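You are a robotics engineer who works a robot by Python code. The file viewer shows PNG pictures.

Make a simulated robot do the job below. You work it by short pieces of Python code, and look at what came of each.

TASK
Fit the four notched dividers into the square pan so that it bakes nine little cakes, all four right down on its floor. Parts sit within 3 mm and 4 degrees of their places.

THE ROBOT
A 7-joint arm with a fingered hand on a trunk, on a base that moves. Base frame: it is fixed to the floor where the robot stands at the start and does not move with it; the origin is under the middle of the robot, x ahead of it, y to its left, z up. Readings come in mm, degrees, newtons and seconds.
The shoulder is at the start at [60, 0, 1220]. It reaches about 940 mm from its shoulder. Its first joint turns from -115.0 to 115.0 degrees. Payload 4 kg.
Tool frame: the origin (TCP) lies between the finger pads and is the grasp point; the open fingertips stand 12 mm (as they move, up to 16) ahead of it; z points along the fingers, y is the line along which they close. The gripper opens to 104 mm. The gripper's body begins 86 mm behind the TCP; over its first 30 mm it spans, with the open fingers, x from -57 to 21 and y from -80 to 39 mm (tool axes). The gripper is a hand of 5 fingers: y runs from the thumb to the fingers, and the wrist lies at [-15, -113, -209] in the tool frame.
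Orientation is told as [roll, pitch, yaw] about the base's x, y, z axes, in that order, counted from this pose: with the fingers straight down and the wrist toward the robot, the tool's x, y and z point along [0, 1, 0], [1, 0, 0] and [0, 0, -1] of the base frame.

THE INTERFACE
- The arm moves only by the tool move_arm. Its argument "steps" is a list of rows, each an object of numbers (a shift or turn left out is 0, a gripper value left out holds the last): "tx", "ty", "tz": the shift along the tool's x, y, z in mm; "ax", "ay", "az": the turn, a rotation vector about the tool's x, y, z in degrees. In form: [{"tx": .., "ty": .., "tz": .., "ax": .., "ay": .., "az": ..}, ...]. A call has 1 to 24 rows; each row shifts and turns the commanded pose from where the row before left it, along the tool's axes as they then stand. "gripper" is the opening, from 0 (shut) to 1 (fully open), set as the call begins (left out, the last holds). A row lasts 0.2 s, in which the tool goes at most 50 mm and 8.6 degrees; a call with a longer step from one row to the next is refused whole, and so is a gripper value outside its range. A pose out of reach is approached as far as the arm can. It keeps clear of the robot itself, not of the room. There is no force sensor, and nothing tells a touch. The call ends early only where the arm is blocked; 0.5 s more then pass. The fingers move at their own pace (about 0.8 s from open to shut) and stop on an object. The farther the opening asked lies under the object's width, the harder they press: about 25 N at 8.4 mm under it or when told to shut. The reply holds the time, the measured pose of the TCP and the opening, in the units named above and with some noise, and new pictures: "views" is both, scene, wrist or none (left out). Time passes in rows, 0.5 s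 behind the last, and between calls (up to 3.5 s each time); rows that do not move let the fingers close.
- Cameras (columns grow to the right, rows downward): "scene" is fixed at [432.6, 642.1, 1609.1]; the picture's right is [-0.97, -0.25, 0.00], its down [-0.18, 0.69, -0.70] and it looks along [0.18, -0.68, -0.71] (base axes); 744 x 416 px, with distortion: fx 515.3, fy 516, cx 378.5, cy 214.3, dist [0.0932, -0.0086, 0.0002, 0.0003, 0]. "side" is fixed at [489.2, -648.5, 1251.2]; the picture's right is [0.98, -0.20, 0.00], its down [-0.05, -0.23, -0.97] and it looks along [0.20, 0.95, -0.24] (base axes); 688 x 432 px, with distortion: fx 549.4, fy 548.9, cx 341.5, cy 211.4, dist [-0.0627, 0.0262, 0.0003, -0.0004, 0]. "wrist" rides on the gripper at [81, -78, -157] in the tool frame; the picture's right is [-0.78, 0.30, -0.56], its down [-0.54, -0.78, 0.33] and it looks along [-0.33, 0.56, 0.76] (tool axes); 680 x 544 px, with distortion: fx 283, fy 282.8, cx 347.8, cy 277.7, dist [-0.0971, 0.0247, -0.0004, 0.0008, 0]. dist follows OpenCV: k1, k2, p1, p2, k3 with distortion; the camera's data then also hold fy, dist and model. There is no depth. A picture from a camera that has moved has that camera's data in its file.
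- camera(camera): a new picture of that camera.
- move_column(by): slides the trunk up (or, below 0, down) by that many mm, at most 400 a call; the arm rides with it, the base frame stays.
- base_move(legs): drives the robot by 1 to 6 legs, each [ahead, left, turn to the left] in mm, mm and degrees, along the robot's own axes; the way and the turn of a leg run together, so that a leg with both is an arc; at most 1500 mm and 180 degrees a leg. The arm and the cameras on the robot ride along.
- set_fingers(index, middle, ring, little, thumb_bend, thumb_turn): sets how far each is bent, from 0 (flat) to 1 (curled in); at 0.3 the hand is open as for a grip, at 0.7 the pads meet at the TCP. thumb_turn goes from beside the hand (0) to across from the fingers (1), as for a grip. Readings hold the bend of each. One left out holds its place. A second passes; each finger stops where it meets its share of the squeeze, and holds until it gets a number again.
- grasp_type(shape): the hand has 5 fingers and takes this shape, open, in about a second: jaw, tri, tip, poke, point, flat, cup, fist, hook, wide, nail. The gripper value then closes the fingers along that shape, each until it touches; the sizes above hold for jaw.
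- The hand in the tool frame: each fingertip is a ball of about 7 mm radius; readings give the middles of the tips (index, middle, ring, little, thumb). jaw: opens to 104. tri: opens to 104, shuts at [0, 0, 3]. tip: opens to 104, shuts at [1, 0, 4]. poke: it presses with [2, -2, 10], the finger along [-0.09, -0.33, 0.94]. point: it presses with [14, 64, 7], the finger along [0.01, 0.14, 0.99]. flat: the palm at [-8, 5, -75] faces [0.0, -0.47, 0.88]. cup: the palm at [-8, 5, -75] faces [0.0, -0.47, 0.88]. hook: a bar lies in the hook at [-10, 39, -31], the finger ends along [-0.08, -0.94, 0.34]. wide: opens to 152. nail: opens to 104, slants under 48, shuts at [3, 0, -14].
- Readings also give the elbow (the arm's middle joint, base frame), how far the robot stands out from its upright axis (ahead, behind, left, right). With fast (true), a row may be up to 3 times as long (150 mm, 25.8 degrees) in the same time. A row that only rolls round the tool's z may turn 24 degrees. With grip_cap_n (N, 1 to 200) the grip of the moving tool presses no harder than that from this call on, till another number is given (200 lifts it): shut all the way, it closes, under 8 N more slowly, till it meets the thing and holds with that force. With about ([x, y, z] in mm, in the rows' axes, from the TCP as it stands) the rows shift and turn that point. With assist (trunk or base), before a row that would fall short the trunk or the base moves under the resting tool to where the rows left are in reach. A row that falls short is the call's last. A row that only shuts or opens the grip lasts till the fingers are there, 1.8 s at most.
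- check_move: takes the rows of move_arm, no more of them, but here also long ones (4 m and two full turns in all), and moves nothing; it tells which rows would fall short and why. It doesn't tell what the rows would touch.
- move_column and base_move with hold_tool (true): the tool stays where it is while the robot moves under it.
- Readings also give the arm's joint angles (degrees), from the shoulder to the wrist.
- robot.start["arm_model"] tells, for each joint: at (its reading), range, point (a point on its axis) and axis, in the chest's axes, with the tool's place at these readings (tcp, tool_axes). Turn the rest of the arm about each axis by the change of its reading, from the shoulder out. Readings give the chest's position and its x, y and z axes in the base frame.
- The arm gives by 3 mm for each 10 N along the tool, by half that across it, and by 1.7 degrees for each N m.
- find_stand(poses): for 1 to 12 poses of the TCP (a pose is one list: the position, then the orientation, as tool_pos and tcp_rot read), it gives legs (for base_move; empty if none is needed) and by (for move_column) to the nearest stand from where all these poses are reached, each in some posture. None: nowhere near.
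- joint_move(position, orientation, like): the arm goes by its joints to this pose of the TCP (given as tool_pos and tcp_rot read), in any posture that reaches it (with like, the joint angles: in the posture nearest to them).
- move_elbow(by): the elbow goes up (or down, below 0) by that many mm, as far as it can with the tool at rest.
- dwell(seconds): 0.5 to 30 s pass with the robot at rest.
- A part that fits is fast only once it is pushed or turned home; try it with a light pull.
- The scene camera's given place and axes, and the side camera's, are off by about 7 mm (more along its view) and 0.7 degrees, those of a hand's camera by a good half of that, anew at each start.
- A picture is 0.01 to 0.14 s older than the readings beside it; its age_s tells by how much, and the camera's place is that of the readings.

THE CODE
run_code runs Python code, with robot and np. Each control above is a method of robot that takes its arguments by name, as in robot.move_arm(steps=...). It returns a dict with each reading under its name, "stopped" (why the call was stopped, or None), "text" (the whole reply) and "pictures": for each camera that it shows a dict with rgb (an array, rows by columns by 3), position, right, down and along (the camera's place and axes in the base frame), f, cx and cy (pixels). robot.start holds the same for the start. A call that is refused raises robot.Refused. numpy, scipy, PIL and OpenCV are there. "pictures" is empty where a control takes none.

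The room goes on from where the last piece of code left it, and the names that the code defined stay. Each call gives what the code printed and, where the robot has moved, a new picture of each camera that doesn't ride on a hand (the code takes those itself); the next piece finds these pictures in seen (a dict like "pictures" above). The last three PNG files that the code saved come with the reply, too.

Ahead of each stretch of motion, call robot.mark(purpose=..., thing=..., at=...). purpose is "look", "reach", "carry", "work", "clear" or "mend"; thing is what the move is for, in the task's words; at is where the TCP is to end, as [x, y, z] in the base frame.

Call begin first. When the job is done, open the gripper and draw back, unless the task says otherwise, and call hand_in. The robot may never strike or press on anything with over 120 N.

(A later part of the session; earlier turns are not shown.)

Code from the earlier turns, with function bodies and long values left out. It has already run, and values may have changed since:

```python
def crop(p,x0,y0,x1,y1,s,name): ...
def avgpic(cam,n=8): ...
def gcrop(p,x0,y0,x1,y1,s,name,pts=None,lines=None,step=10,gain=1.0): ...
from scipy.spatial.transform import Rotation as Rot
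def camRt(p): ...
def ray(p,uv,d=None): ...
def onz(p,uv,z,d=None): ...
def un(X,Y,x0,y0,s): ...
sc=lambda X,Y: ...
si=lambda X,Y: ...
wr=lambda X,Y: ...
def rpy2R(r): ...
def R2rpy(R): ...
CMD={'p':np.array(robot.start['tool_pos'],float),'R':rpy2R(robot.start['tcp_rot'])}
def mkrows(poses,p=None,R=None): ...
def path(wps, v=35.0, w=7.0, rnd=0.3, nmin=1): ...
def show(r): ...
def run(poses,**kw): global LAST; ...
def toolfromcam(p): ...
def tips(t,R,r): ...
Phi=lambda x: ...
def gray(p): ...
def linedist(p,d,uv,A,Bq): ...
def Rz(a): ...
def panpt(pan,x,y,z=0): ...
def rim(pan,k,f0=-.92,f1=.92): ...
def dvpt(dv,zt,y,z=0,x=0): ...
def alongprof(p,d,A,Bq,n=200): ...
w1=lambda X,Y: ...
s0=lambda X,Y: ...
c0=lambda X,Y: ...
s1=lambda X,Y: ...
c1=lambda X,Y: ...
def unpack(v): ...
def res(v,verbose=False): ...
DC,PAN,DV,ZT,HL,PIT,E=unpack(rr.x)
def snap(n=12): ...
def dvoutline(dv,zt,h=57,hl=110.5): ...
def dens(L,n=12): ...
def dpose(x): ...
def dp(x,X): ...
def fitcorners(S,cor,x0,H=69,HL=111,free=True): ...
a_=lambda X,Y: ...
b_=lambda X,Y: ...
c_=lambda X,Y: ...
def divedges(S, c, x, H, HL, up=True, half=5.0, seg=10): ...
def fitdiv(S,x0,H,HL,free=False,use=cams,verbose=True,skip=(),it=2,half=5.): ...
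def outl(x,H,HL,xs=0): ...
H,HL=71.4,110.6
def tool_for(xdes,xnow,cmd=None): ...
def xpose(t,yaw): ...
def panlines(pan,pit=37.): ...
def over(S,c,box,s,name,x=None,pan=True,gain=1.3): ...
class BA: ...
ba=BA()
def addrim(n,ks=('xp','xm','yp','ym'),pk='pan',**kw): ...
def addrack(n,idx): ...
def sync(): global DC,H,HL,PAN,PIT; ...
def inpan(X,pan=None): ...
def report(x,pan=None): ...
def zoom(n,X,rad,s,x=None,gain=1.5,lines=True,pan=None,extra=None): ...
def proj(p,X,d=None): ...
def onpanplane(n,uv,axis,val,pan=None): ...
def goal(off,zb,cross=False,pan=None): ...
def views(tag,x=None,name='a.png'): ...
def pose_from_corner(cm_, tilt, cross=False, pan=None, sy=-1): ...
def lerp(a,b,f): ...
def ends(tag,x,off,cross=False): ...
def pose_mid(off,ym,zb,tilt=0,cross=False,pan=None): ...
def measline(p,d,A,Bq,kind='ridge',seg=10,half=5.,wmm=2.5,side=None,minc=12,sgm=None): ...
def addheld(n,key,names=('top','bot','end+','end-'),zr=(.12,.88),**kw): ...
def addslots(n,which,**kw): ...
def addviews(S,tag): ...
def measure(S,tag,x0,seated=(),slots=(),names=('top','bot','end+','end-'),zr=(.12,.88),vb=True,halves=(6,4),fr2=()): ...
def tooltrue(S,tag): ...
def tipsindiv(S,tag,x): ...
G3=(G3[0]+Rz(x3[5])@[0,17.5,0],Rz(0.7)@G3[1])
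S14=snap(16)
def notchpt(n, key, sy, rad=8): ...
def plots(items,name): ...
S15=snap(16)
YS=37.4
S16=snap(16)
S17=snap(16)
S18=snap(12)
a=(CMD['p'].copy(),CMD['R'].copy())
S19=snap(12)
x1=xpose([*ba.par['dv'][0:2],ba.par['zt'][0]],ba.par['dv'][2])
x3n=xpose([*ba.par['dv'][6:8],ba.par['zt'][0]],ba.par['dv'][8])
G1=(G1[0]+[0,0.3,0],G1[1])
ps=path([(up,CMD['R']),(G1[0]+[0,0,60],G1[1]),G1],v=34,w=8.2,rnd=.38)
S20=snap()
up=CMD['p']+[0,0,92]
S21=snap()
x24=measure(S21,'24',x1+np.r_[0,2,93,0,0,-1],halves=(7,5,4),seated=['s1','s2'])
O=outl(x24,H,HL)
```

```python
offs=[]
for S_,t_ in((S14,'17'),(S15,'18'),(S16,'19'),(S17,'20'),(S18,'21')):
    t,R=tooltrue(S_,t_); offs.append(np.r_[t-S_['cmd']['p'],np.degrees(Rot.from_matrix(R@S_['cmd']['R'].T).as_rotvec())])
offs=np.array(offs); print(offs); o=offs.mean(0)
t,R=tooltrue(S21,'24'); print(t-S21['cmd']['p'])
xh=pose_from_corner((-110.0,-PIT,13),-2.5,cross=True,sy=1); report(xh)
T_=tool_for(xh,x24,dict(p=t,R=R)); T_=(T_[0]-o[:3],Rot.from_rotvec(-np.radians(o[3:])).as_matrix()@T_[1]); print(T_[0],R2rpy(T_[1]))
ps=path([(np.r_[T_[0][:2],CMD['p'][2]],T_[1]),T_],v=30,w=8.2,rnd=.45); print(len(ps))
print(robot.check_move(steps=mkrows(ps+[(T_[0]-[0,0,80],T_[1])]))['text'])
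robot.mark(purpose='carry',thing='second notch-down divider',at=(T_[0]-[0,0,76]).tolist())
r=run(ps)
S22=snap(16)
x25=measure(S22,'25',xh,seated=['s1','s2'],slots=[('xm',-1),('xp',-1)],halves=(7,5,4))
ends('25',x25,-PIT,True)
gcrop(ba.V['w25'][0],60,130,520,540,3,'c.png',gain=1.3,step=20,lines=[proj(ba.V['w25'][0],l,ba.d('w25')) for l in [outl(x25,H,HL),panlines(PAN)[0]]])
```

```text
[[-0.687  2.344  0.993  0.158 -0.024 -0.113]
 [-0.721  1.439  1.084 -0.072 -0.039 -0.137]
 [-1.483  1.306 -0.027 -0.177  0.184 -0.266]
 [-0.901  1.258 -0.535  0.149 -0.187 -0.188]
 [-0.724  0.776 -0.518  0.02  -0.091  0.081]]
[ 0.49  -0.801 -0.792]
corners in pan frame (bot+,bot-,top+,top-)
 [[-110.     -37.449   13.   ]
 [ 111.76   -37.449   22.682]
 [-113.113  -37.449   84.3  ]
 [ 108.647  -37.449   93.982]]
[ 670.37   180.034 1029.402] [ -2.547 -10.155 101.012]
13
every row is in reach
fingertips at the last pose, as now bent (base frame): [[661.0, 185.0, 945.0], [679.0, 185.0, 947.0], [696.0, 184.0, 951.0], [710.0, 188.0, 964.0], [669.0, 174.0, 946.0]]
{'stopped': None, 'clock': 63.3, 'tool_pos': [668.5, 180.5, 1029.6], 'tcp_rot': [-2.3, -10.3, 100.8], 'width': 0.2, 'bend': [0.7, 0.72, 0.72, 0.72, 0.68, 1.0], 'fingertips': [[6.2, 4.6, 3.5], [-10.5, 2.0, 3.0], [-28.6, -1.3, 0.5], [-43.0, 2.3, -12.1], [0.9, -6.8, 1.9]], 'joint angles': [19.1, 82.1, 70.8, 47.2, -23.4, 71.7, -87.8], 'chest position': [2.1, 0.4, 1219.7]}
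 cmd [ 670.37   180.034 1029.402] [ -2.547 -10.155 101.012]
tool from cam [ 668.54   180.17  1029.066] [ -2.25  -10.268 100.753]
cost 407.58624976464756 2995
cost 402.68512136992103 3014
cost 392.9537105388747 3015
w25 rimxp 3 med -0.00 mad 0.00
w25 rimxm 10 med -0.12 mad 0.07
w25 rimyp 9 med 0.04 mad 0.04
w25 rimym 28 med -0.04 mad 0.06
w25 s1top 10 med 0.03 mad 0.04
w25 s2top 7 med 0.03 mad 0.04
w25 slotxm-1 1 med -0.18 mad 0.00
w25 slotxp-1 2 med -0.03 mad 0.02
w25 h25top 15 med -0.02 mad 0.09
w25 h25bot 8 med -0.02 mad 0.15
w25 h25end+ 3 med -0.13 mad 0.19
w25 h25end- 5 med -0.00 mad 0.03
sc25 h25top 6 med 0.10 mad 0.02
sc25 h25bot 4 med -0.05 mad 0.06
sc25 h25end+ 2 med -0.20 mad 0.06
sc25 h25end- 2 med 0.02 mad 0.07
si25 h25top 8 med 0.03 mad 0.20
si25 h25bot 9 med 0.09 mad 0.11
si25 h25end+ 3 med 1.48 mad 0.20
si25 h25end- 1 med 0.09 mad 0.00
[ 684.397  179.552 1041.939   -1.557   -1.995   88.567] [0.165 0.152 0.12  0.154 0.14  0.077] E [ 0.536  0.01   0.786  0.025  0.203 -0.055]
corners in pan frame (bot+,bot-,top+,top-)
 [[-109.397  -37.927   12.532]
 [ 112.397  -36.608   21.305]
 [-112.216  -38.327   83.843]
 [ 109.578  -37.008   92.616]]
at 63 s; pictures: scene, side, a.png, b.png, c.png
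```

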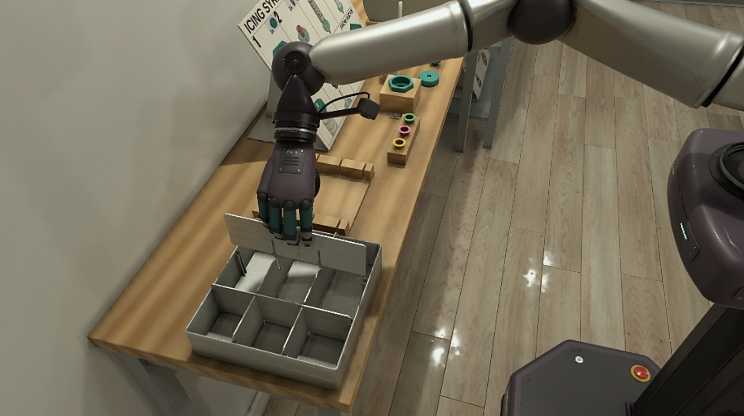

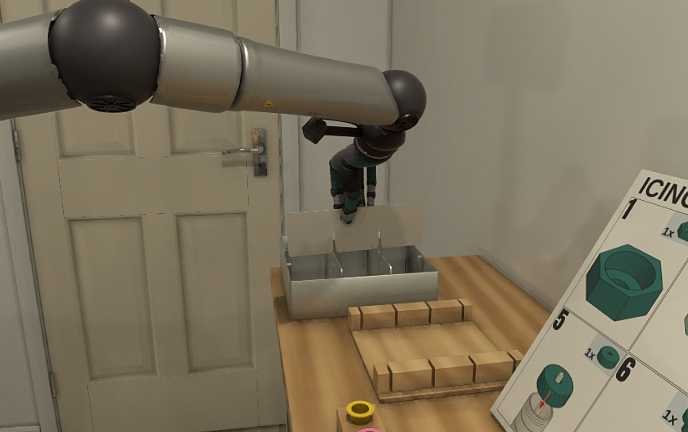

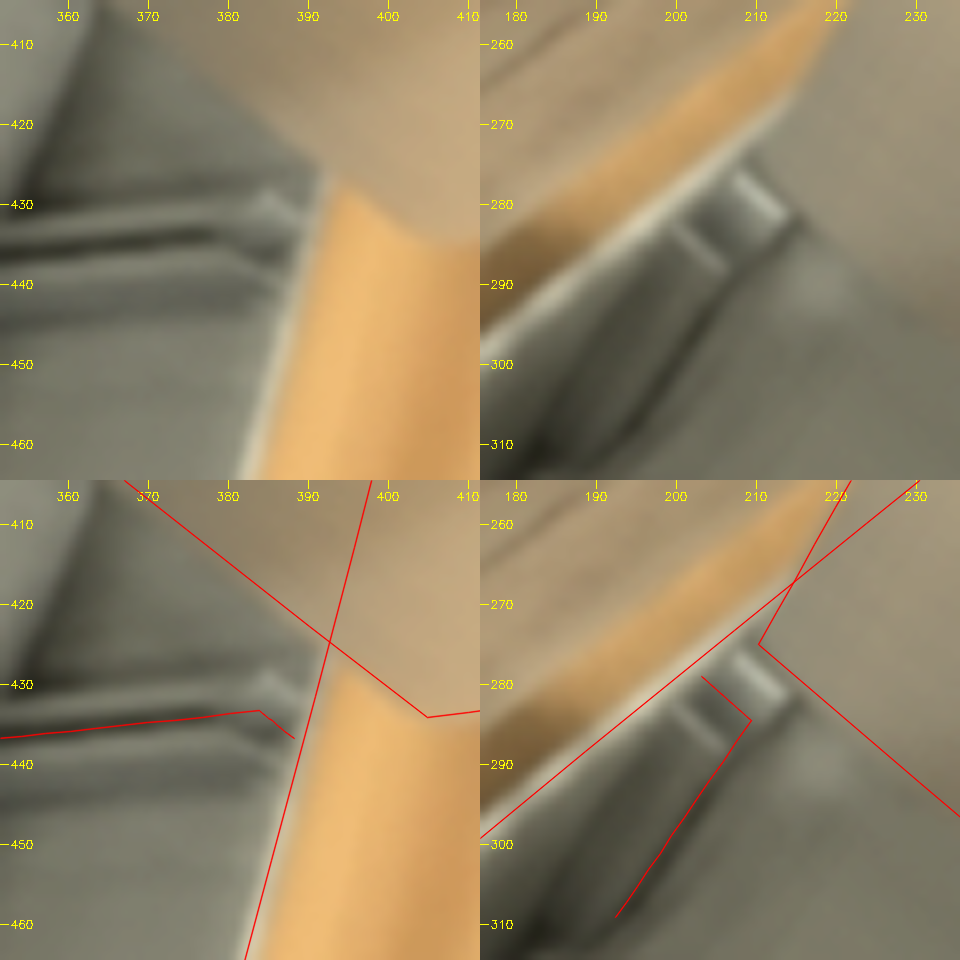

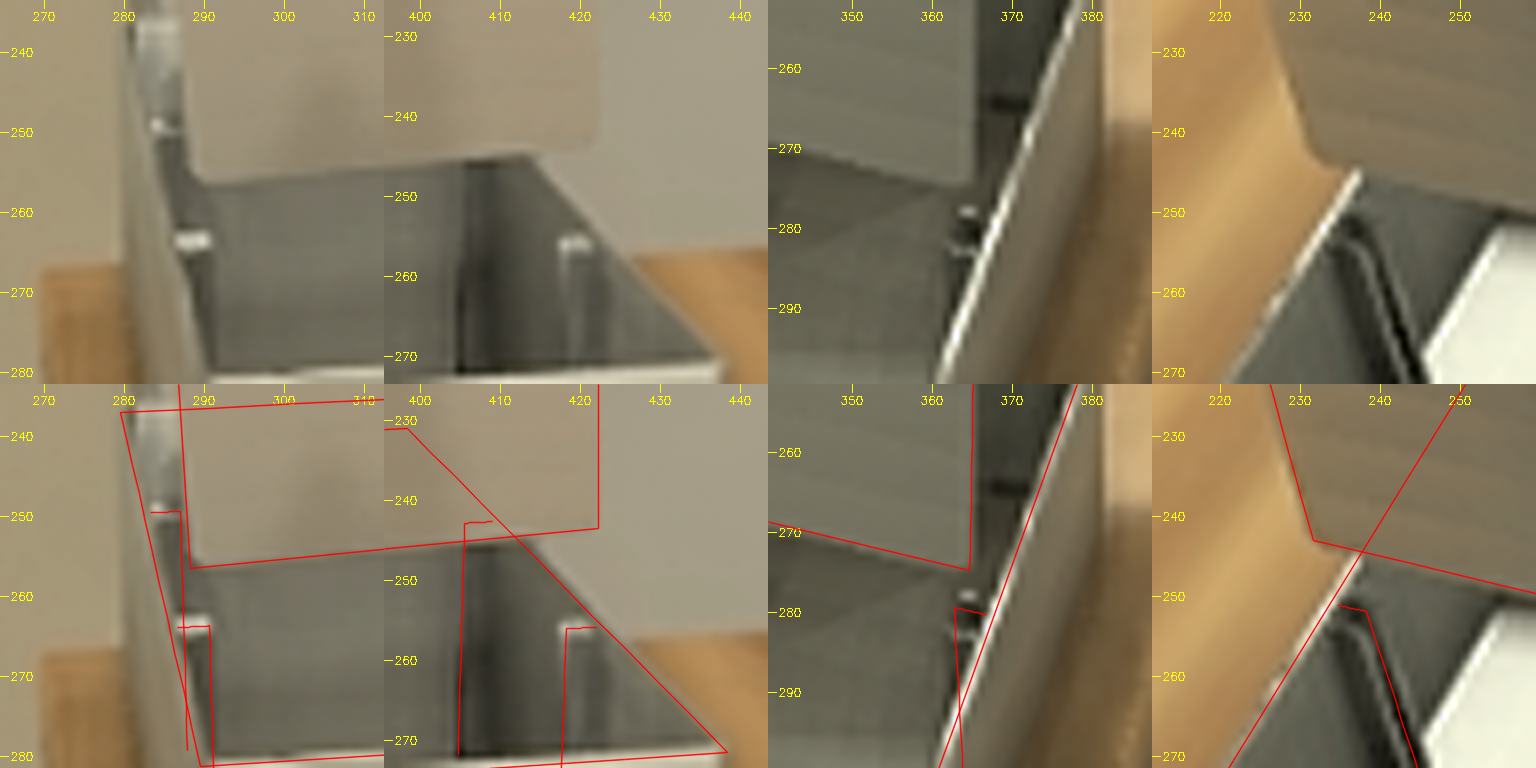

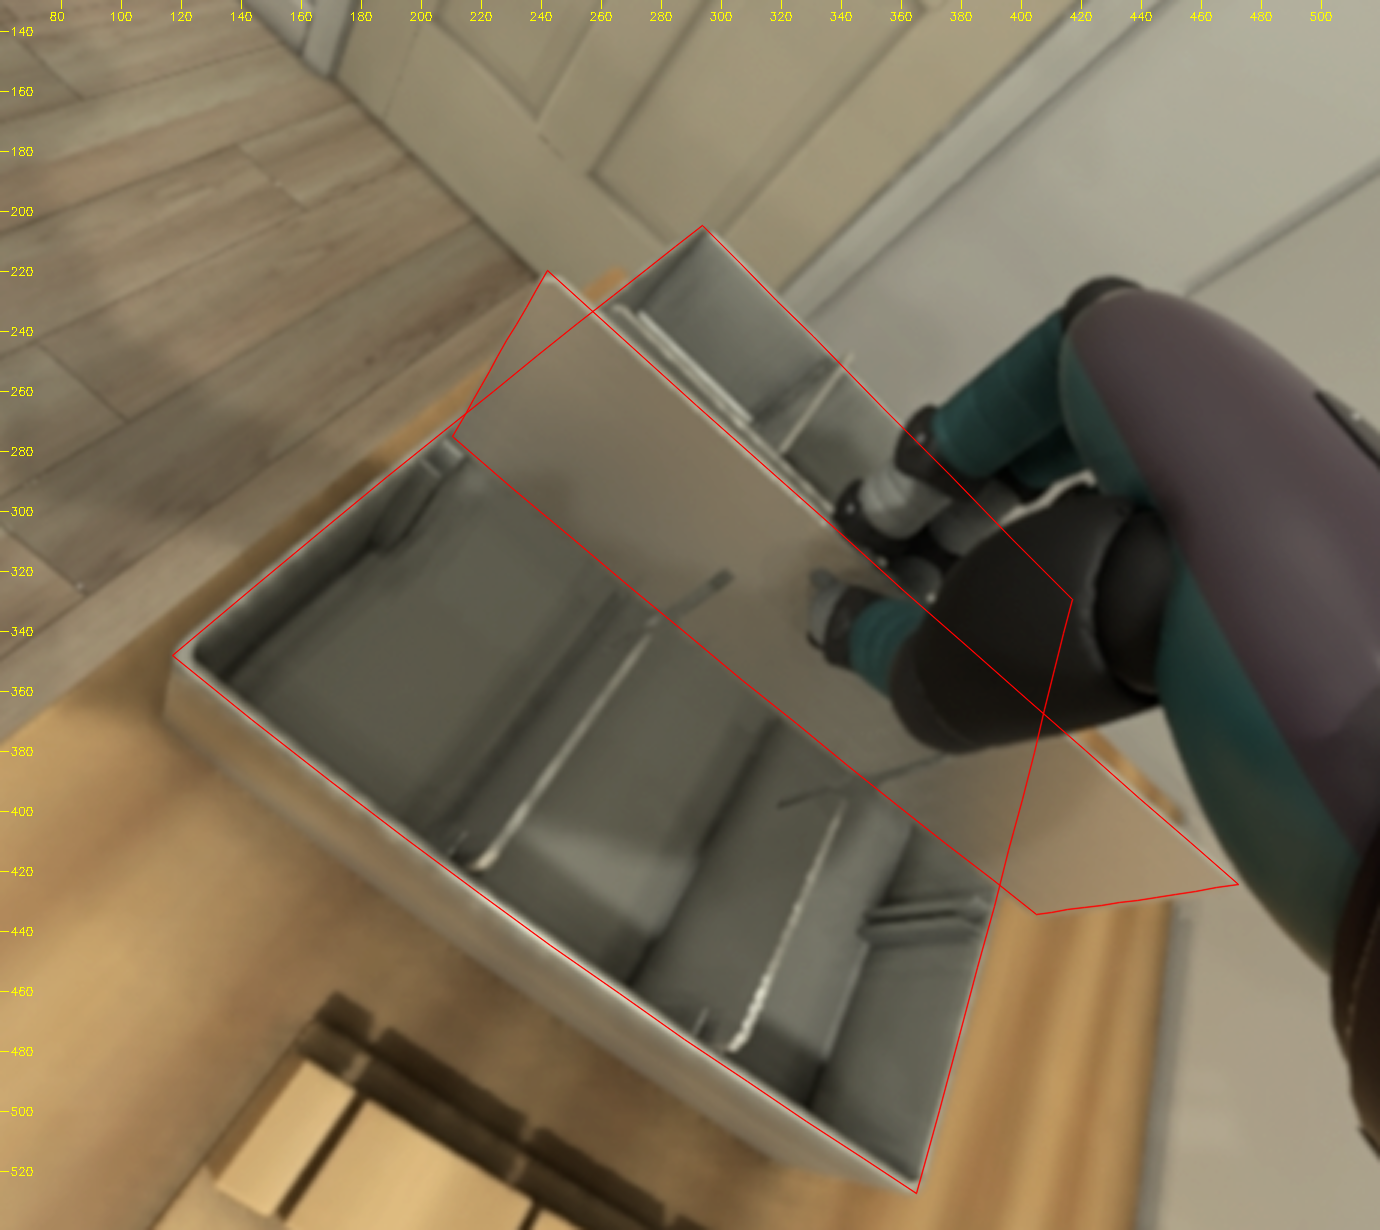

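```python
YS=-37.6
seq=[(10,-2.3),(4,-2.3),(-1.5,-2.3),(-5,-2.3)]
ps=[tool_for(pose_from_corner((-109.9,YS,z),t,cross=True,sy=1),x25,S22['cmd']) for z,t in seq]
r=run(ps)
S23=snap(16)
x26=measure(S23,'26',pose_from_corner((-110.0,YS,-5),-2.3,cross=True,sy=1),seated=['s1','s2'],slots=[('xp',-1)],halves=(6,4),zr=(.1,.8))
ends('26',x26,-PIT,True)
```

```text
{'stopped': None, 'clock': 64.5, 'tool_pos': [667.7, 181.1, 1011.7], 'tcp_rot': [-2.3, -9.9, 100.8], 'width': 0.2, 'bend': [0.7, 0.72, 0.72, 0.72, 0.68, 1.0], 'fingertips': [[5.7, 4.9, 3.4], [-10.5, 2.0, 3.0], [-28.6, -1.3, 0.5], [-43.0, 2.3, -12.1], [0.9, -6.8, 1.9]], 'joint angles': [19.1, 83.3, 70.0, 47.7, -23.7, 70.5, -88.6], 'chest position': [2.2, 0.4, 1219.7]}
 cmd [ 669.831  180.137 1011.928] [ -2.515  -9.847 100.653]
tool from cam [ 667.147  180.007 1012.033] [ -2.248 -10.031 100.75 ]
cost 423.49901249823483 3157
cost 413.0062876894367 3165
w26 rimxp 5 med 0.09 mad 0.06
w26 rimxm 11 med -0.07 mad 0.04
w26 rimyp 7 med 0.00 mad 0.05
w26 rimym 29 med -0.04 mad 0.06
w26 s1top 12 med 0.16 mad 0.05
w26 s2top 7 med -0.11 mad 0.04
w26 slotxp-1 2 med -0.00 mad 0.03
w26 h26top 15 med -0.04 mad 0.10
w26 h26bot 9 med 0.03 mad 0.22
w26 h26end+ 3 med -0.09 mad 0.18
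w26 h26end- 4 med -0.01 mad 0.04
sc26 h26top 6 med 0.09 mad 0.04
sc26 h26bot 7 med -0.06 mad 0.08
sc26 h26end+ 1 med -0.21 mad 0.00
sc26 h26end- 2 med -0.05 mad 0.07
si26 h26top 6 med -0.02 mad 0.13
si26 h26bot 9 med 0.11 mad 0.03
si26 h26end+ 1 med 1.00 mad 0.00
si26 h26end- 2 med -0.04 mad 0.06
[ 683.249  179.59  1024.212   -1.622   -1.807   88.465] [0.156 0.139 0.12  0.151 0.147 0.077] E [0.901 0.398 1.468 0.018 0.057 0.002]
corners in pan frame (bot+,bot-,top+,top-)
 [[-110.644  -37.935   -5.053]
 [ 111.163  -37.005    3.426]
 [-113.37   -38.13    66.262]
 [ 108.437  -37.2     74.741]]
at 65 s; pictures: scene, side, a.png, b.png
```

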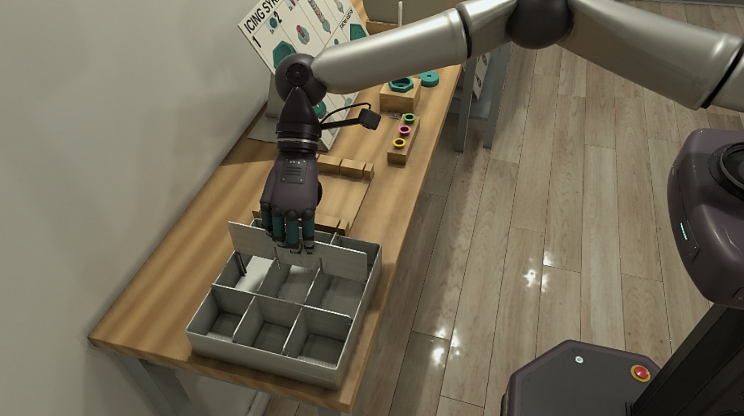

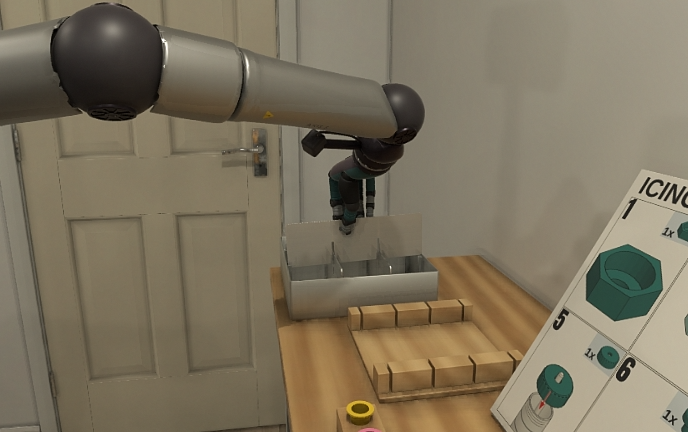

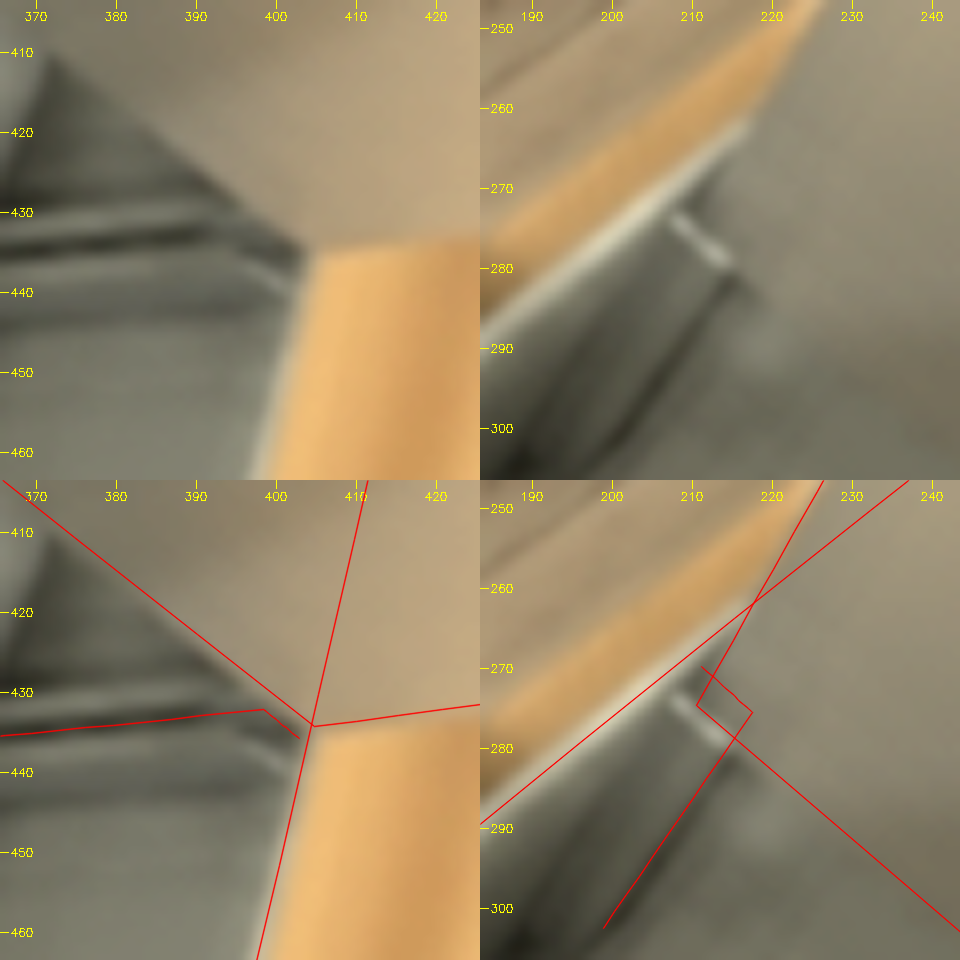

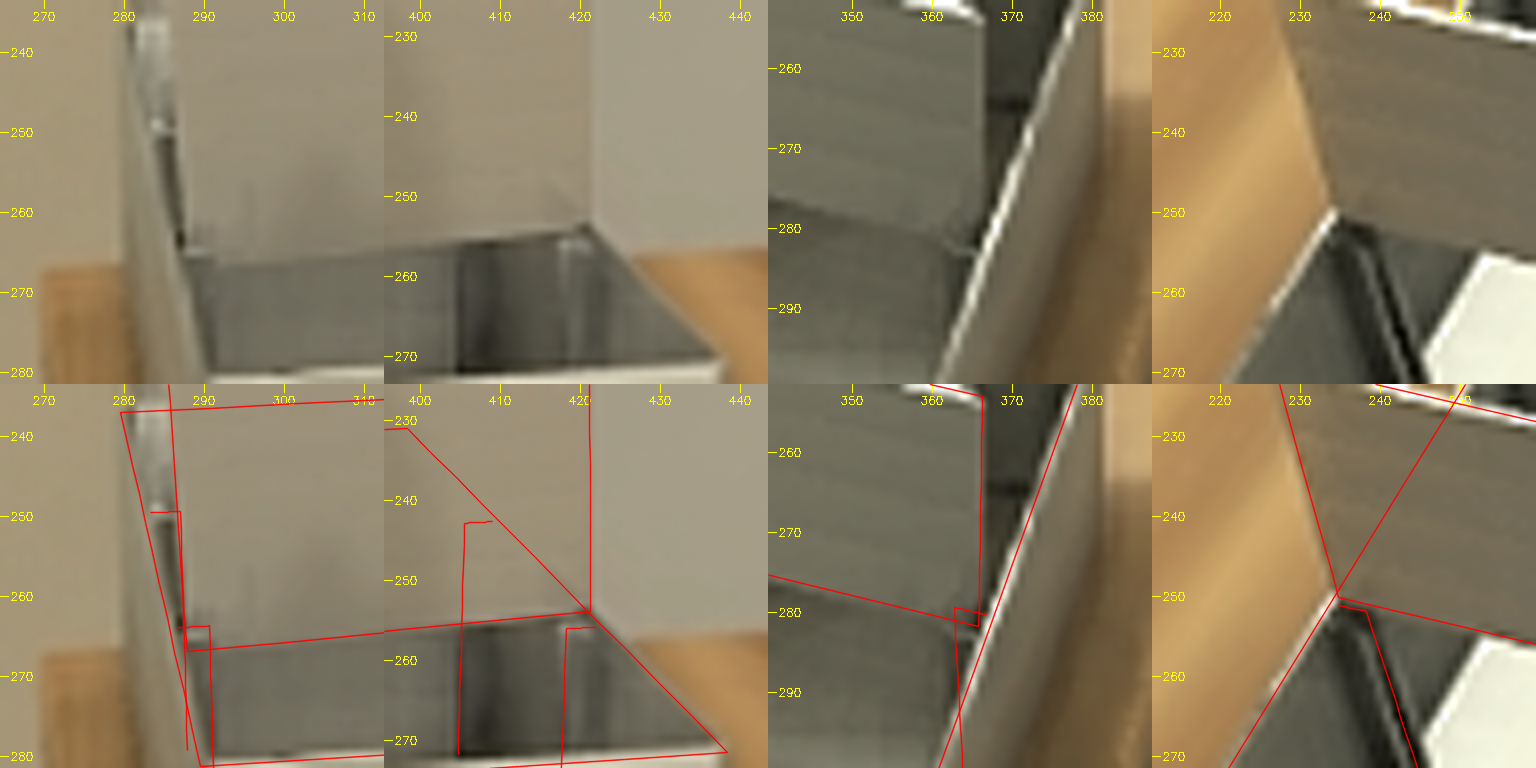

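```python
seq=[(-111.1,-6.5,-1.8),(-111.3,-8.5,-.9),(-111.2,-13,0),(-111.1,-19,0)]
ps=[tool_for(pose_from_corner((x_,-37.8,z),t,cross=True,sy=1),x26,S23['cmd']) for x_,z,t in seq]
r=run(ps)
S24=snap(16)
x27=measure(S24,'27',pose_mid(YS,-.3,-19,0,True),seated=['s1','s2'],halves=(6,4),zr=(.1,.65))
gcrop(ba.V['w27'][0],110,180,520,520,3,'a.png',gain=1.4,step=20,lines=[proj(ba.V['w27'][0],l,ba.d('w27')) for l in [outl(x27,H,HL),panlines(PAN)[0]]])
gcrop(S24['side'],270,200,450,320,7,'b.png',gain=1.3,step=20)
```

```text
{'stopped': None, 'clock': 65.9, 'tool_pos': [671.6, 180.9, 994.1], 'tcp_rot': [-0.1, -10.1, 100.2], 'width': 0.2, 'bend': [0.7, 0.72, 0.72, 0.72, 0.68, 1.0], 'fingertips': [[5.6, 3.8, 4.3], [-10.5, 2.0, 3.0], [-28.6, -1.3, 0.5], [-43.0, 2.3, -12.1], [0.9, -6.8, 1.9]], 'joint angles': [17.1, 85.5, 69.1, 43.5, -23.3, 72.5, -88.9], 'chest position': [2.2, 0.5, 1219.7]}
 cmd [671.72  179.97  994.316] [ -0.309 -10.157 100.027]
tool from cam [670.845 179.56  994.076] [ -0.028 -10.169 100.076]
cost 437.9049068331217 3299
cost 436.11754513089056 3311
w27 rimxp 4 med -0.02 mad 0.04
w27 rimxm 10 med -0.02 mad 0.06
w27 rimyp 9 med 0.01 mad 0.04
w27 rimym 31 med -0.08 mad 0.07
w27 s1top 13 med 0.10 mad 0.04
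w27 s2top 8 med 0.02 mad 0.03
w27 h27top 15 med 0.01 mad 0.04
w27 h27bot 5 med 0.11 mad 0.15
w27 h27end+ 3 med 0.26 mad 0.25
w27 h27end- 3 med -0.13 mad 0.03
sc27 h27top 7 med 0.18 mad 0.04
sc27 h27bot 8 med -0.03 mad 0.08
sc27 h27end- 1 med 0.34 mad 0.00
si27 h27top 8 med -0.04 mad 0.10
si27 h27bot 6 med 0.17 mad 0.10
si27 h27end+ 1 med 1.52 mad 0.00
si27 h27end- 2 med -0.12 mad 0.05
[ 685.645  179.334 1006.034   -0.141   -0.037   88.221] [0.278 0.145 0.127 0.152 0.151 0.092] E [ 0.154 -0.47   1.354  0.059  0.122 -0.05 ]
corners in pan frame (bot+,bot-,top+,top-)
 [[-110.907  -37.903  -19.266]
 [ 111.064  -37.951  -18.821]
 [-111.05   -37.823   52.102]
 [ 110.921  -37.871   52.546]]
at 66 s; pictures: scene, side, a.png, b.png
```

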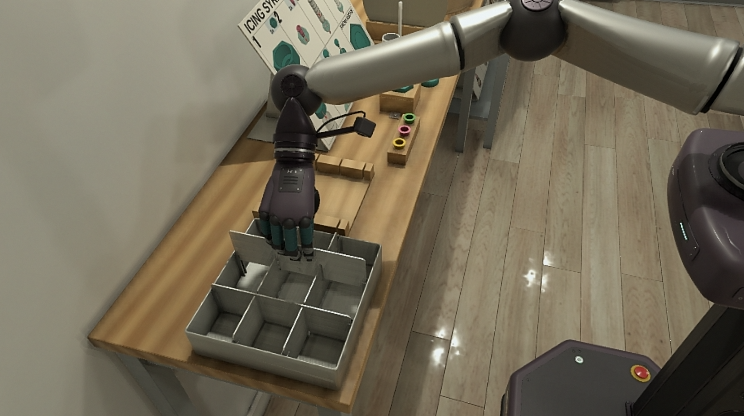

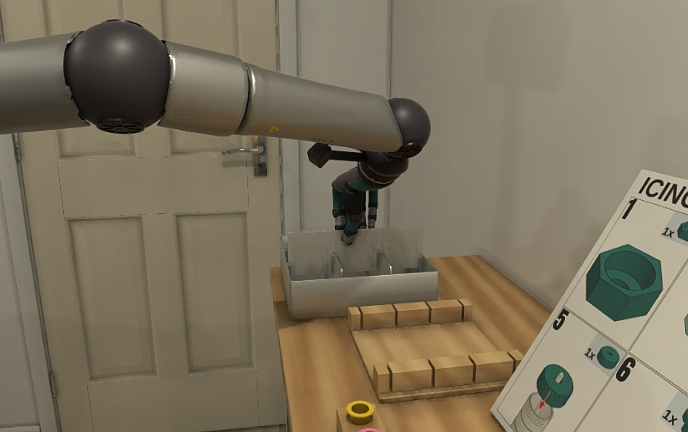

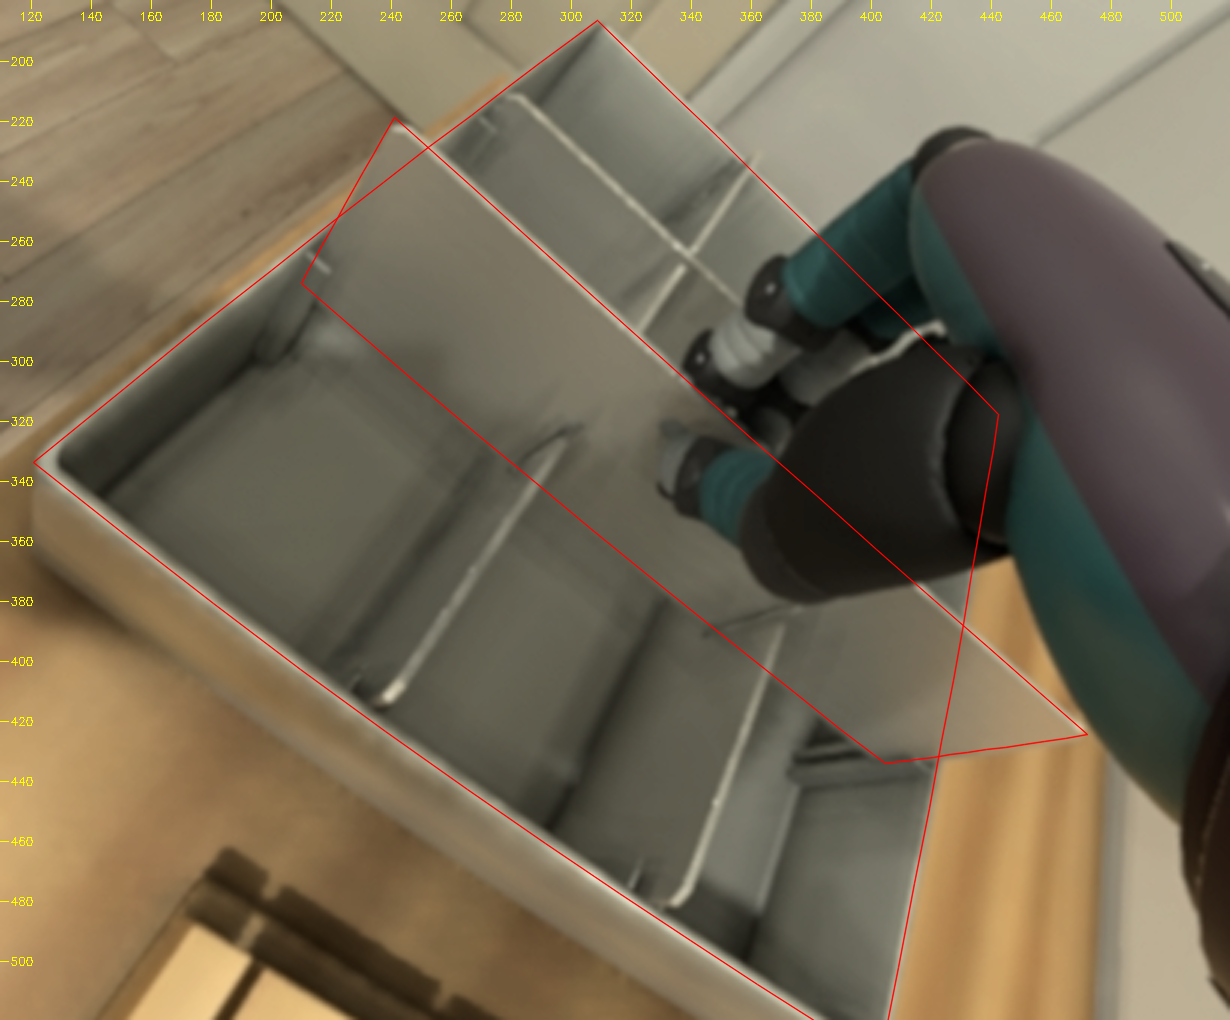

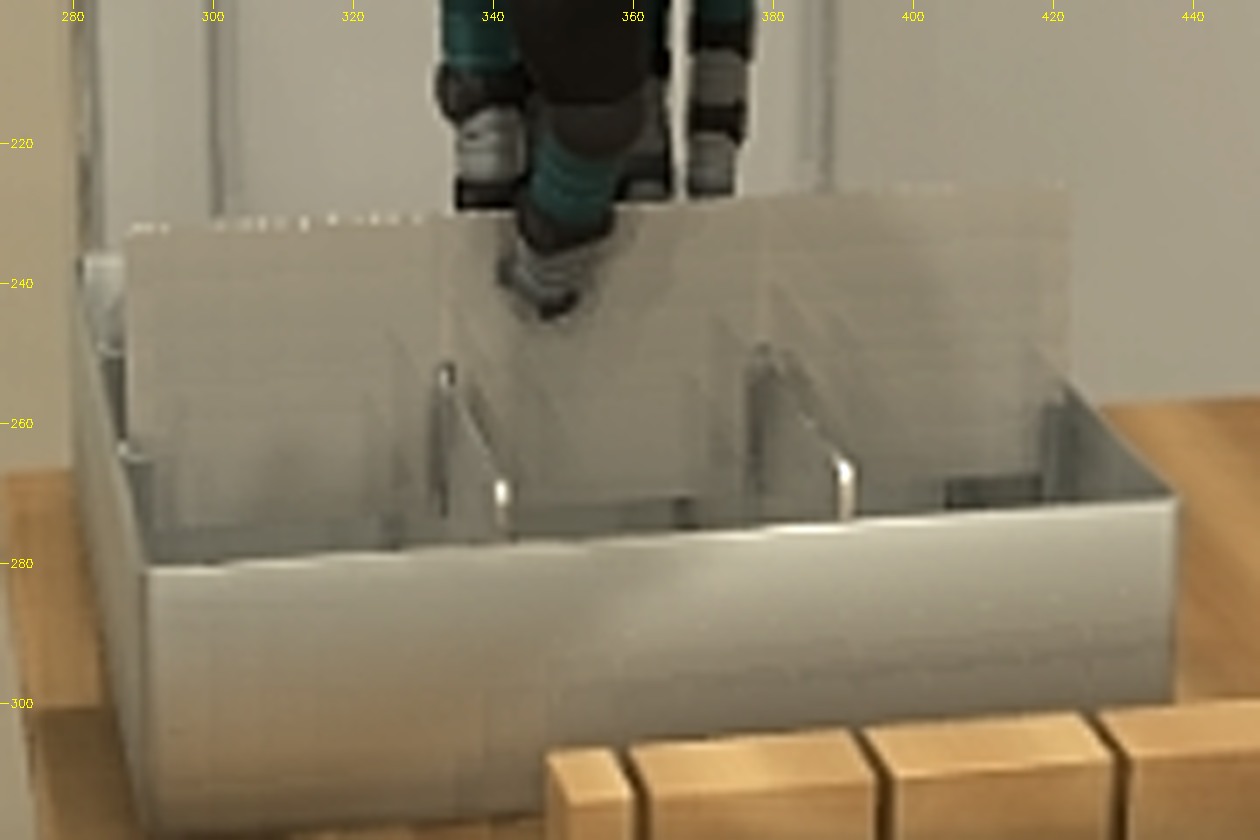

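```python
ps=[tool_for(pose_mid(-37.9,-.3,z,0,True),x27,S24['cmd']) for z in(-21.5,-25,-29,-34,-41,-48,-54,-58,-60)]
r=run(ps)
S25=snap(12)
x28=measure(S25,'28',pose_mid(YS,-.3,-58.5,0,True),seated=['s1','s2'],halves=(5,4),names=('top',))
gcrop(ba.V['w28'][0],110,140,520,540,3,'a.png',gain=1.4,step=20,lines=[proj(ba.V['w28'][0],l,ba.d('w28')) for l in [panlines(PAN)[0]]])
gcrop(S25['side'],270,200,450,320,7,'b.png',gain=1.3,step=20)
gcrop(S25['scene'],180,210,390,390,6,'c.png',gain=1.2,step=20)
```

```text
{'stopped': None, 'clock': 68.0, 'tool_pos': [670.3, 180.1, 954.6], 'tcp_rot': [0.0, -10.0, 100.1], 'width': 0.2, 'bend': [0.7, 0.72, 0.72, 0.72, 0.69, 1.0], 'fingertips': [[5.6, 3.8, 4.3], [-10.5, 2.0, 3.0], [-27.3, -0.5, 0.2], [-43.0, 2.3, -12.1], [-0.6, -7.1, 2.0]], 'joint angles': [16.4, 89.0, 67.9, 42.1, -23.6, 70.8, -91.6], 'chest position': [2.1, 0.5, 1219.8]}
 cmd [672.06  179.916 953.387] [ -0.208 -10.244 100.022]
tool from cam [671.287 179.536 954.762] [ -0.061 -10.191  99.998]
cost 459.559052036123 3434
cost 458.7168772830091 3441
w28 rimxp 6 med 0.06 mad 0.08
w28 rimxm 13 med -0.05 mad 0.06
w28 rimyp 9 med 0.06 mad 0.19
w28 rimym 37 med -0.05 mad 0.17
w28 s1top 12 med 0.19 mad 0.07
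w28 s2top 12 med -0.09 mad 0.17
w28 h28top 15 med -0.02 mad 0.05
sc28 h28top 6 med 0.03 mad 0.04
si28 h28top 8 med 0.10 mad 0.14
[685.991 178.744 966.18    0.019   0.018  88.227] [4.998 0.212 0.152 3.482 3.591 0.107] E [-0.178 -0.603  1.337  0.071  0.075 -0.008]
corners in pan frame (bot+,bot-,top+,top-)
 [[-110.715  -38.414  -58.852]
 [ 111.256  -38.439  -58.943]
 [-110.686  -38.414   12.516]
 [ 111.286  -38.439   12.425]]
at 68 s; pictures: scene, side, a.png, b.png, c.png
```

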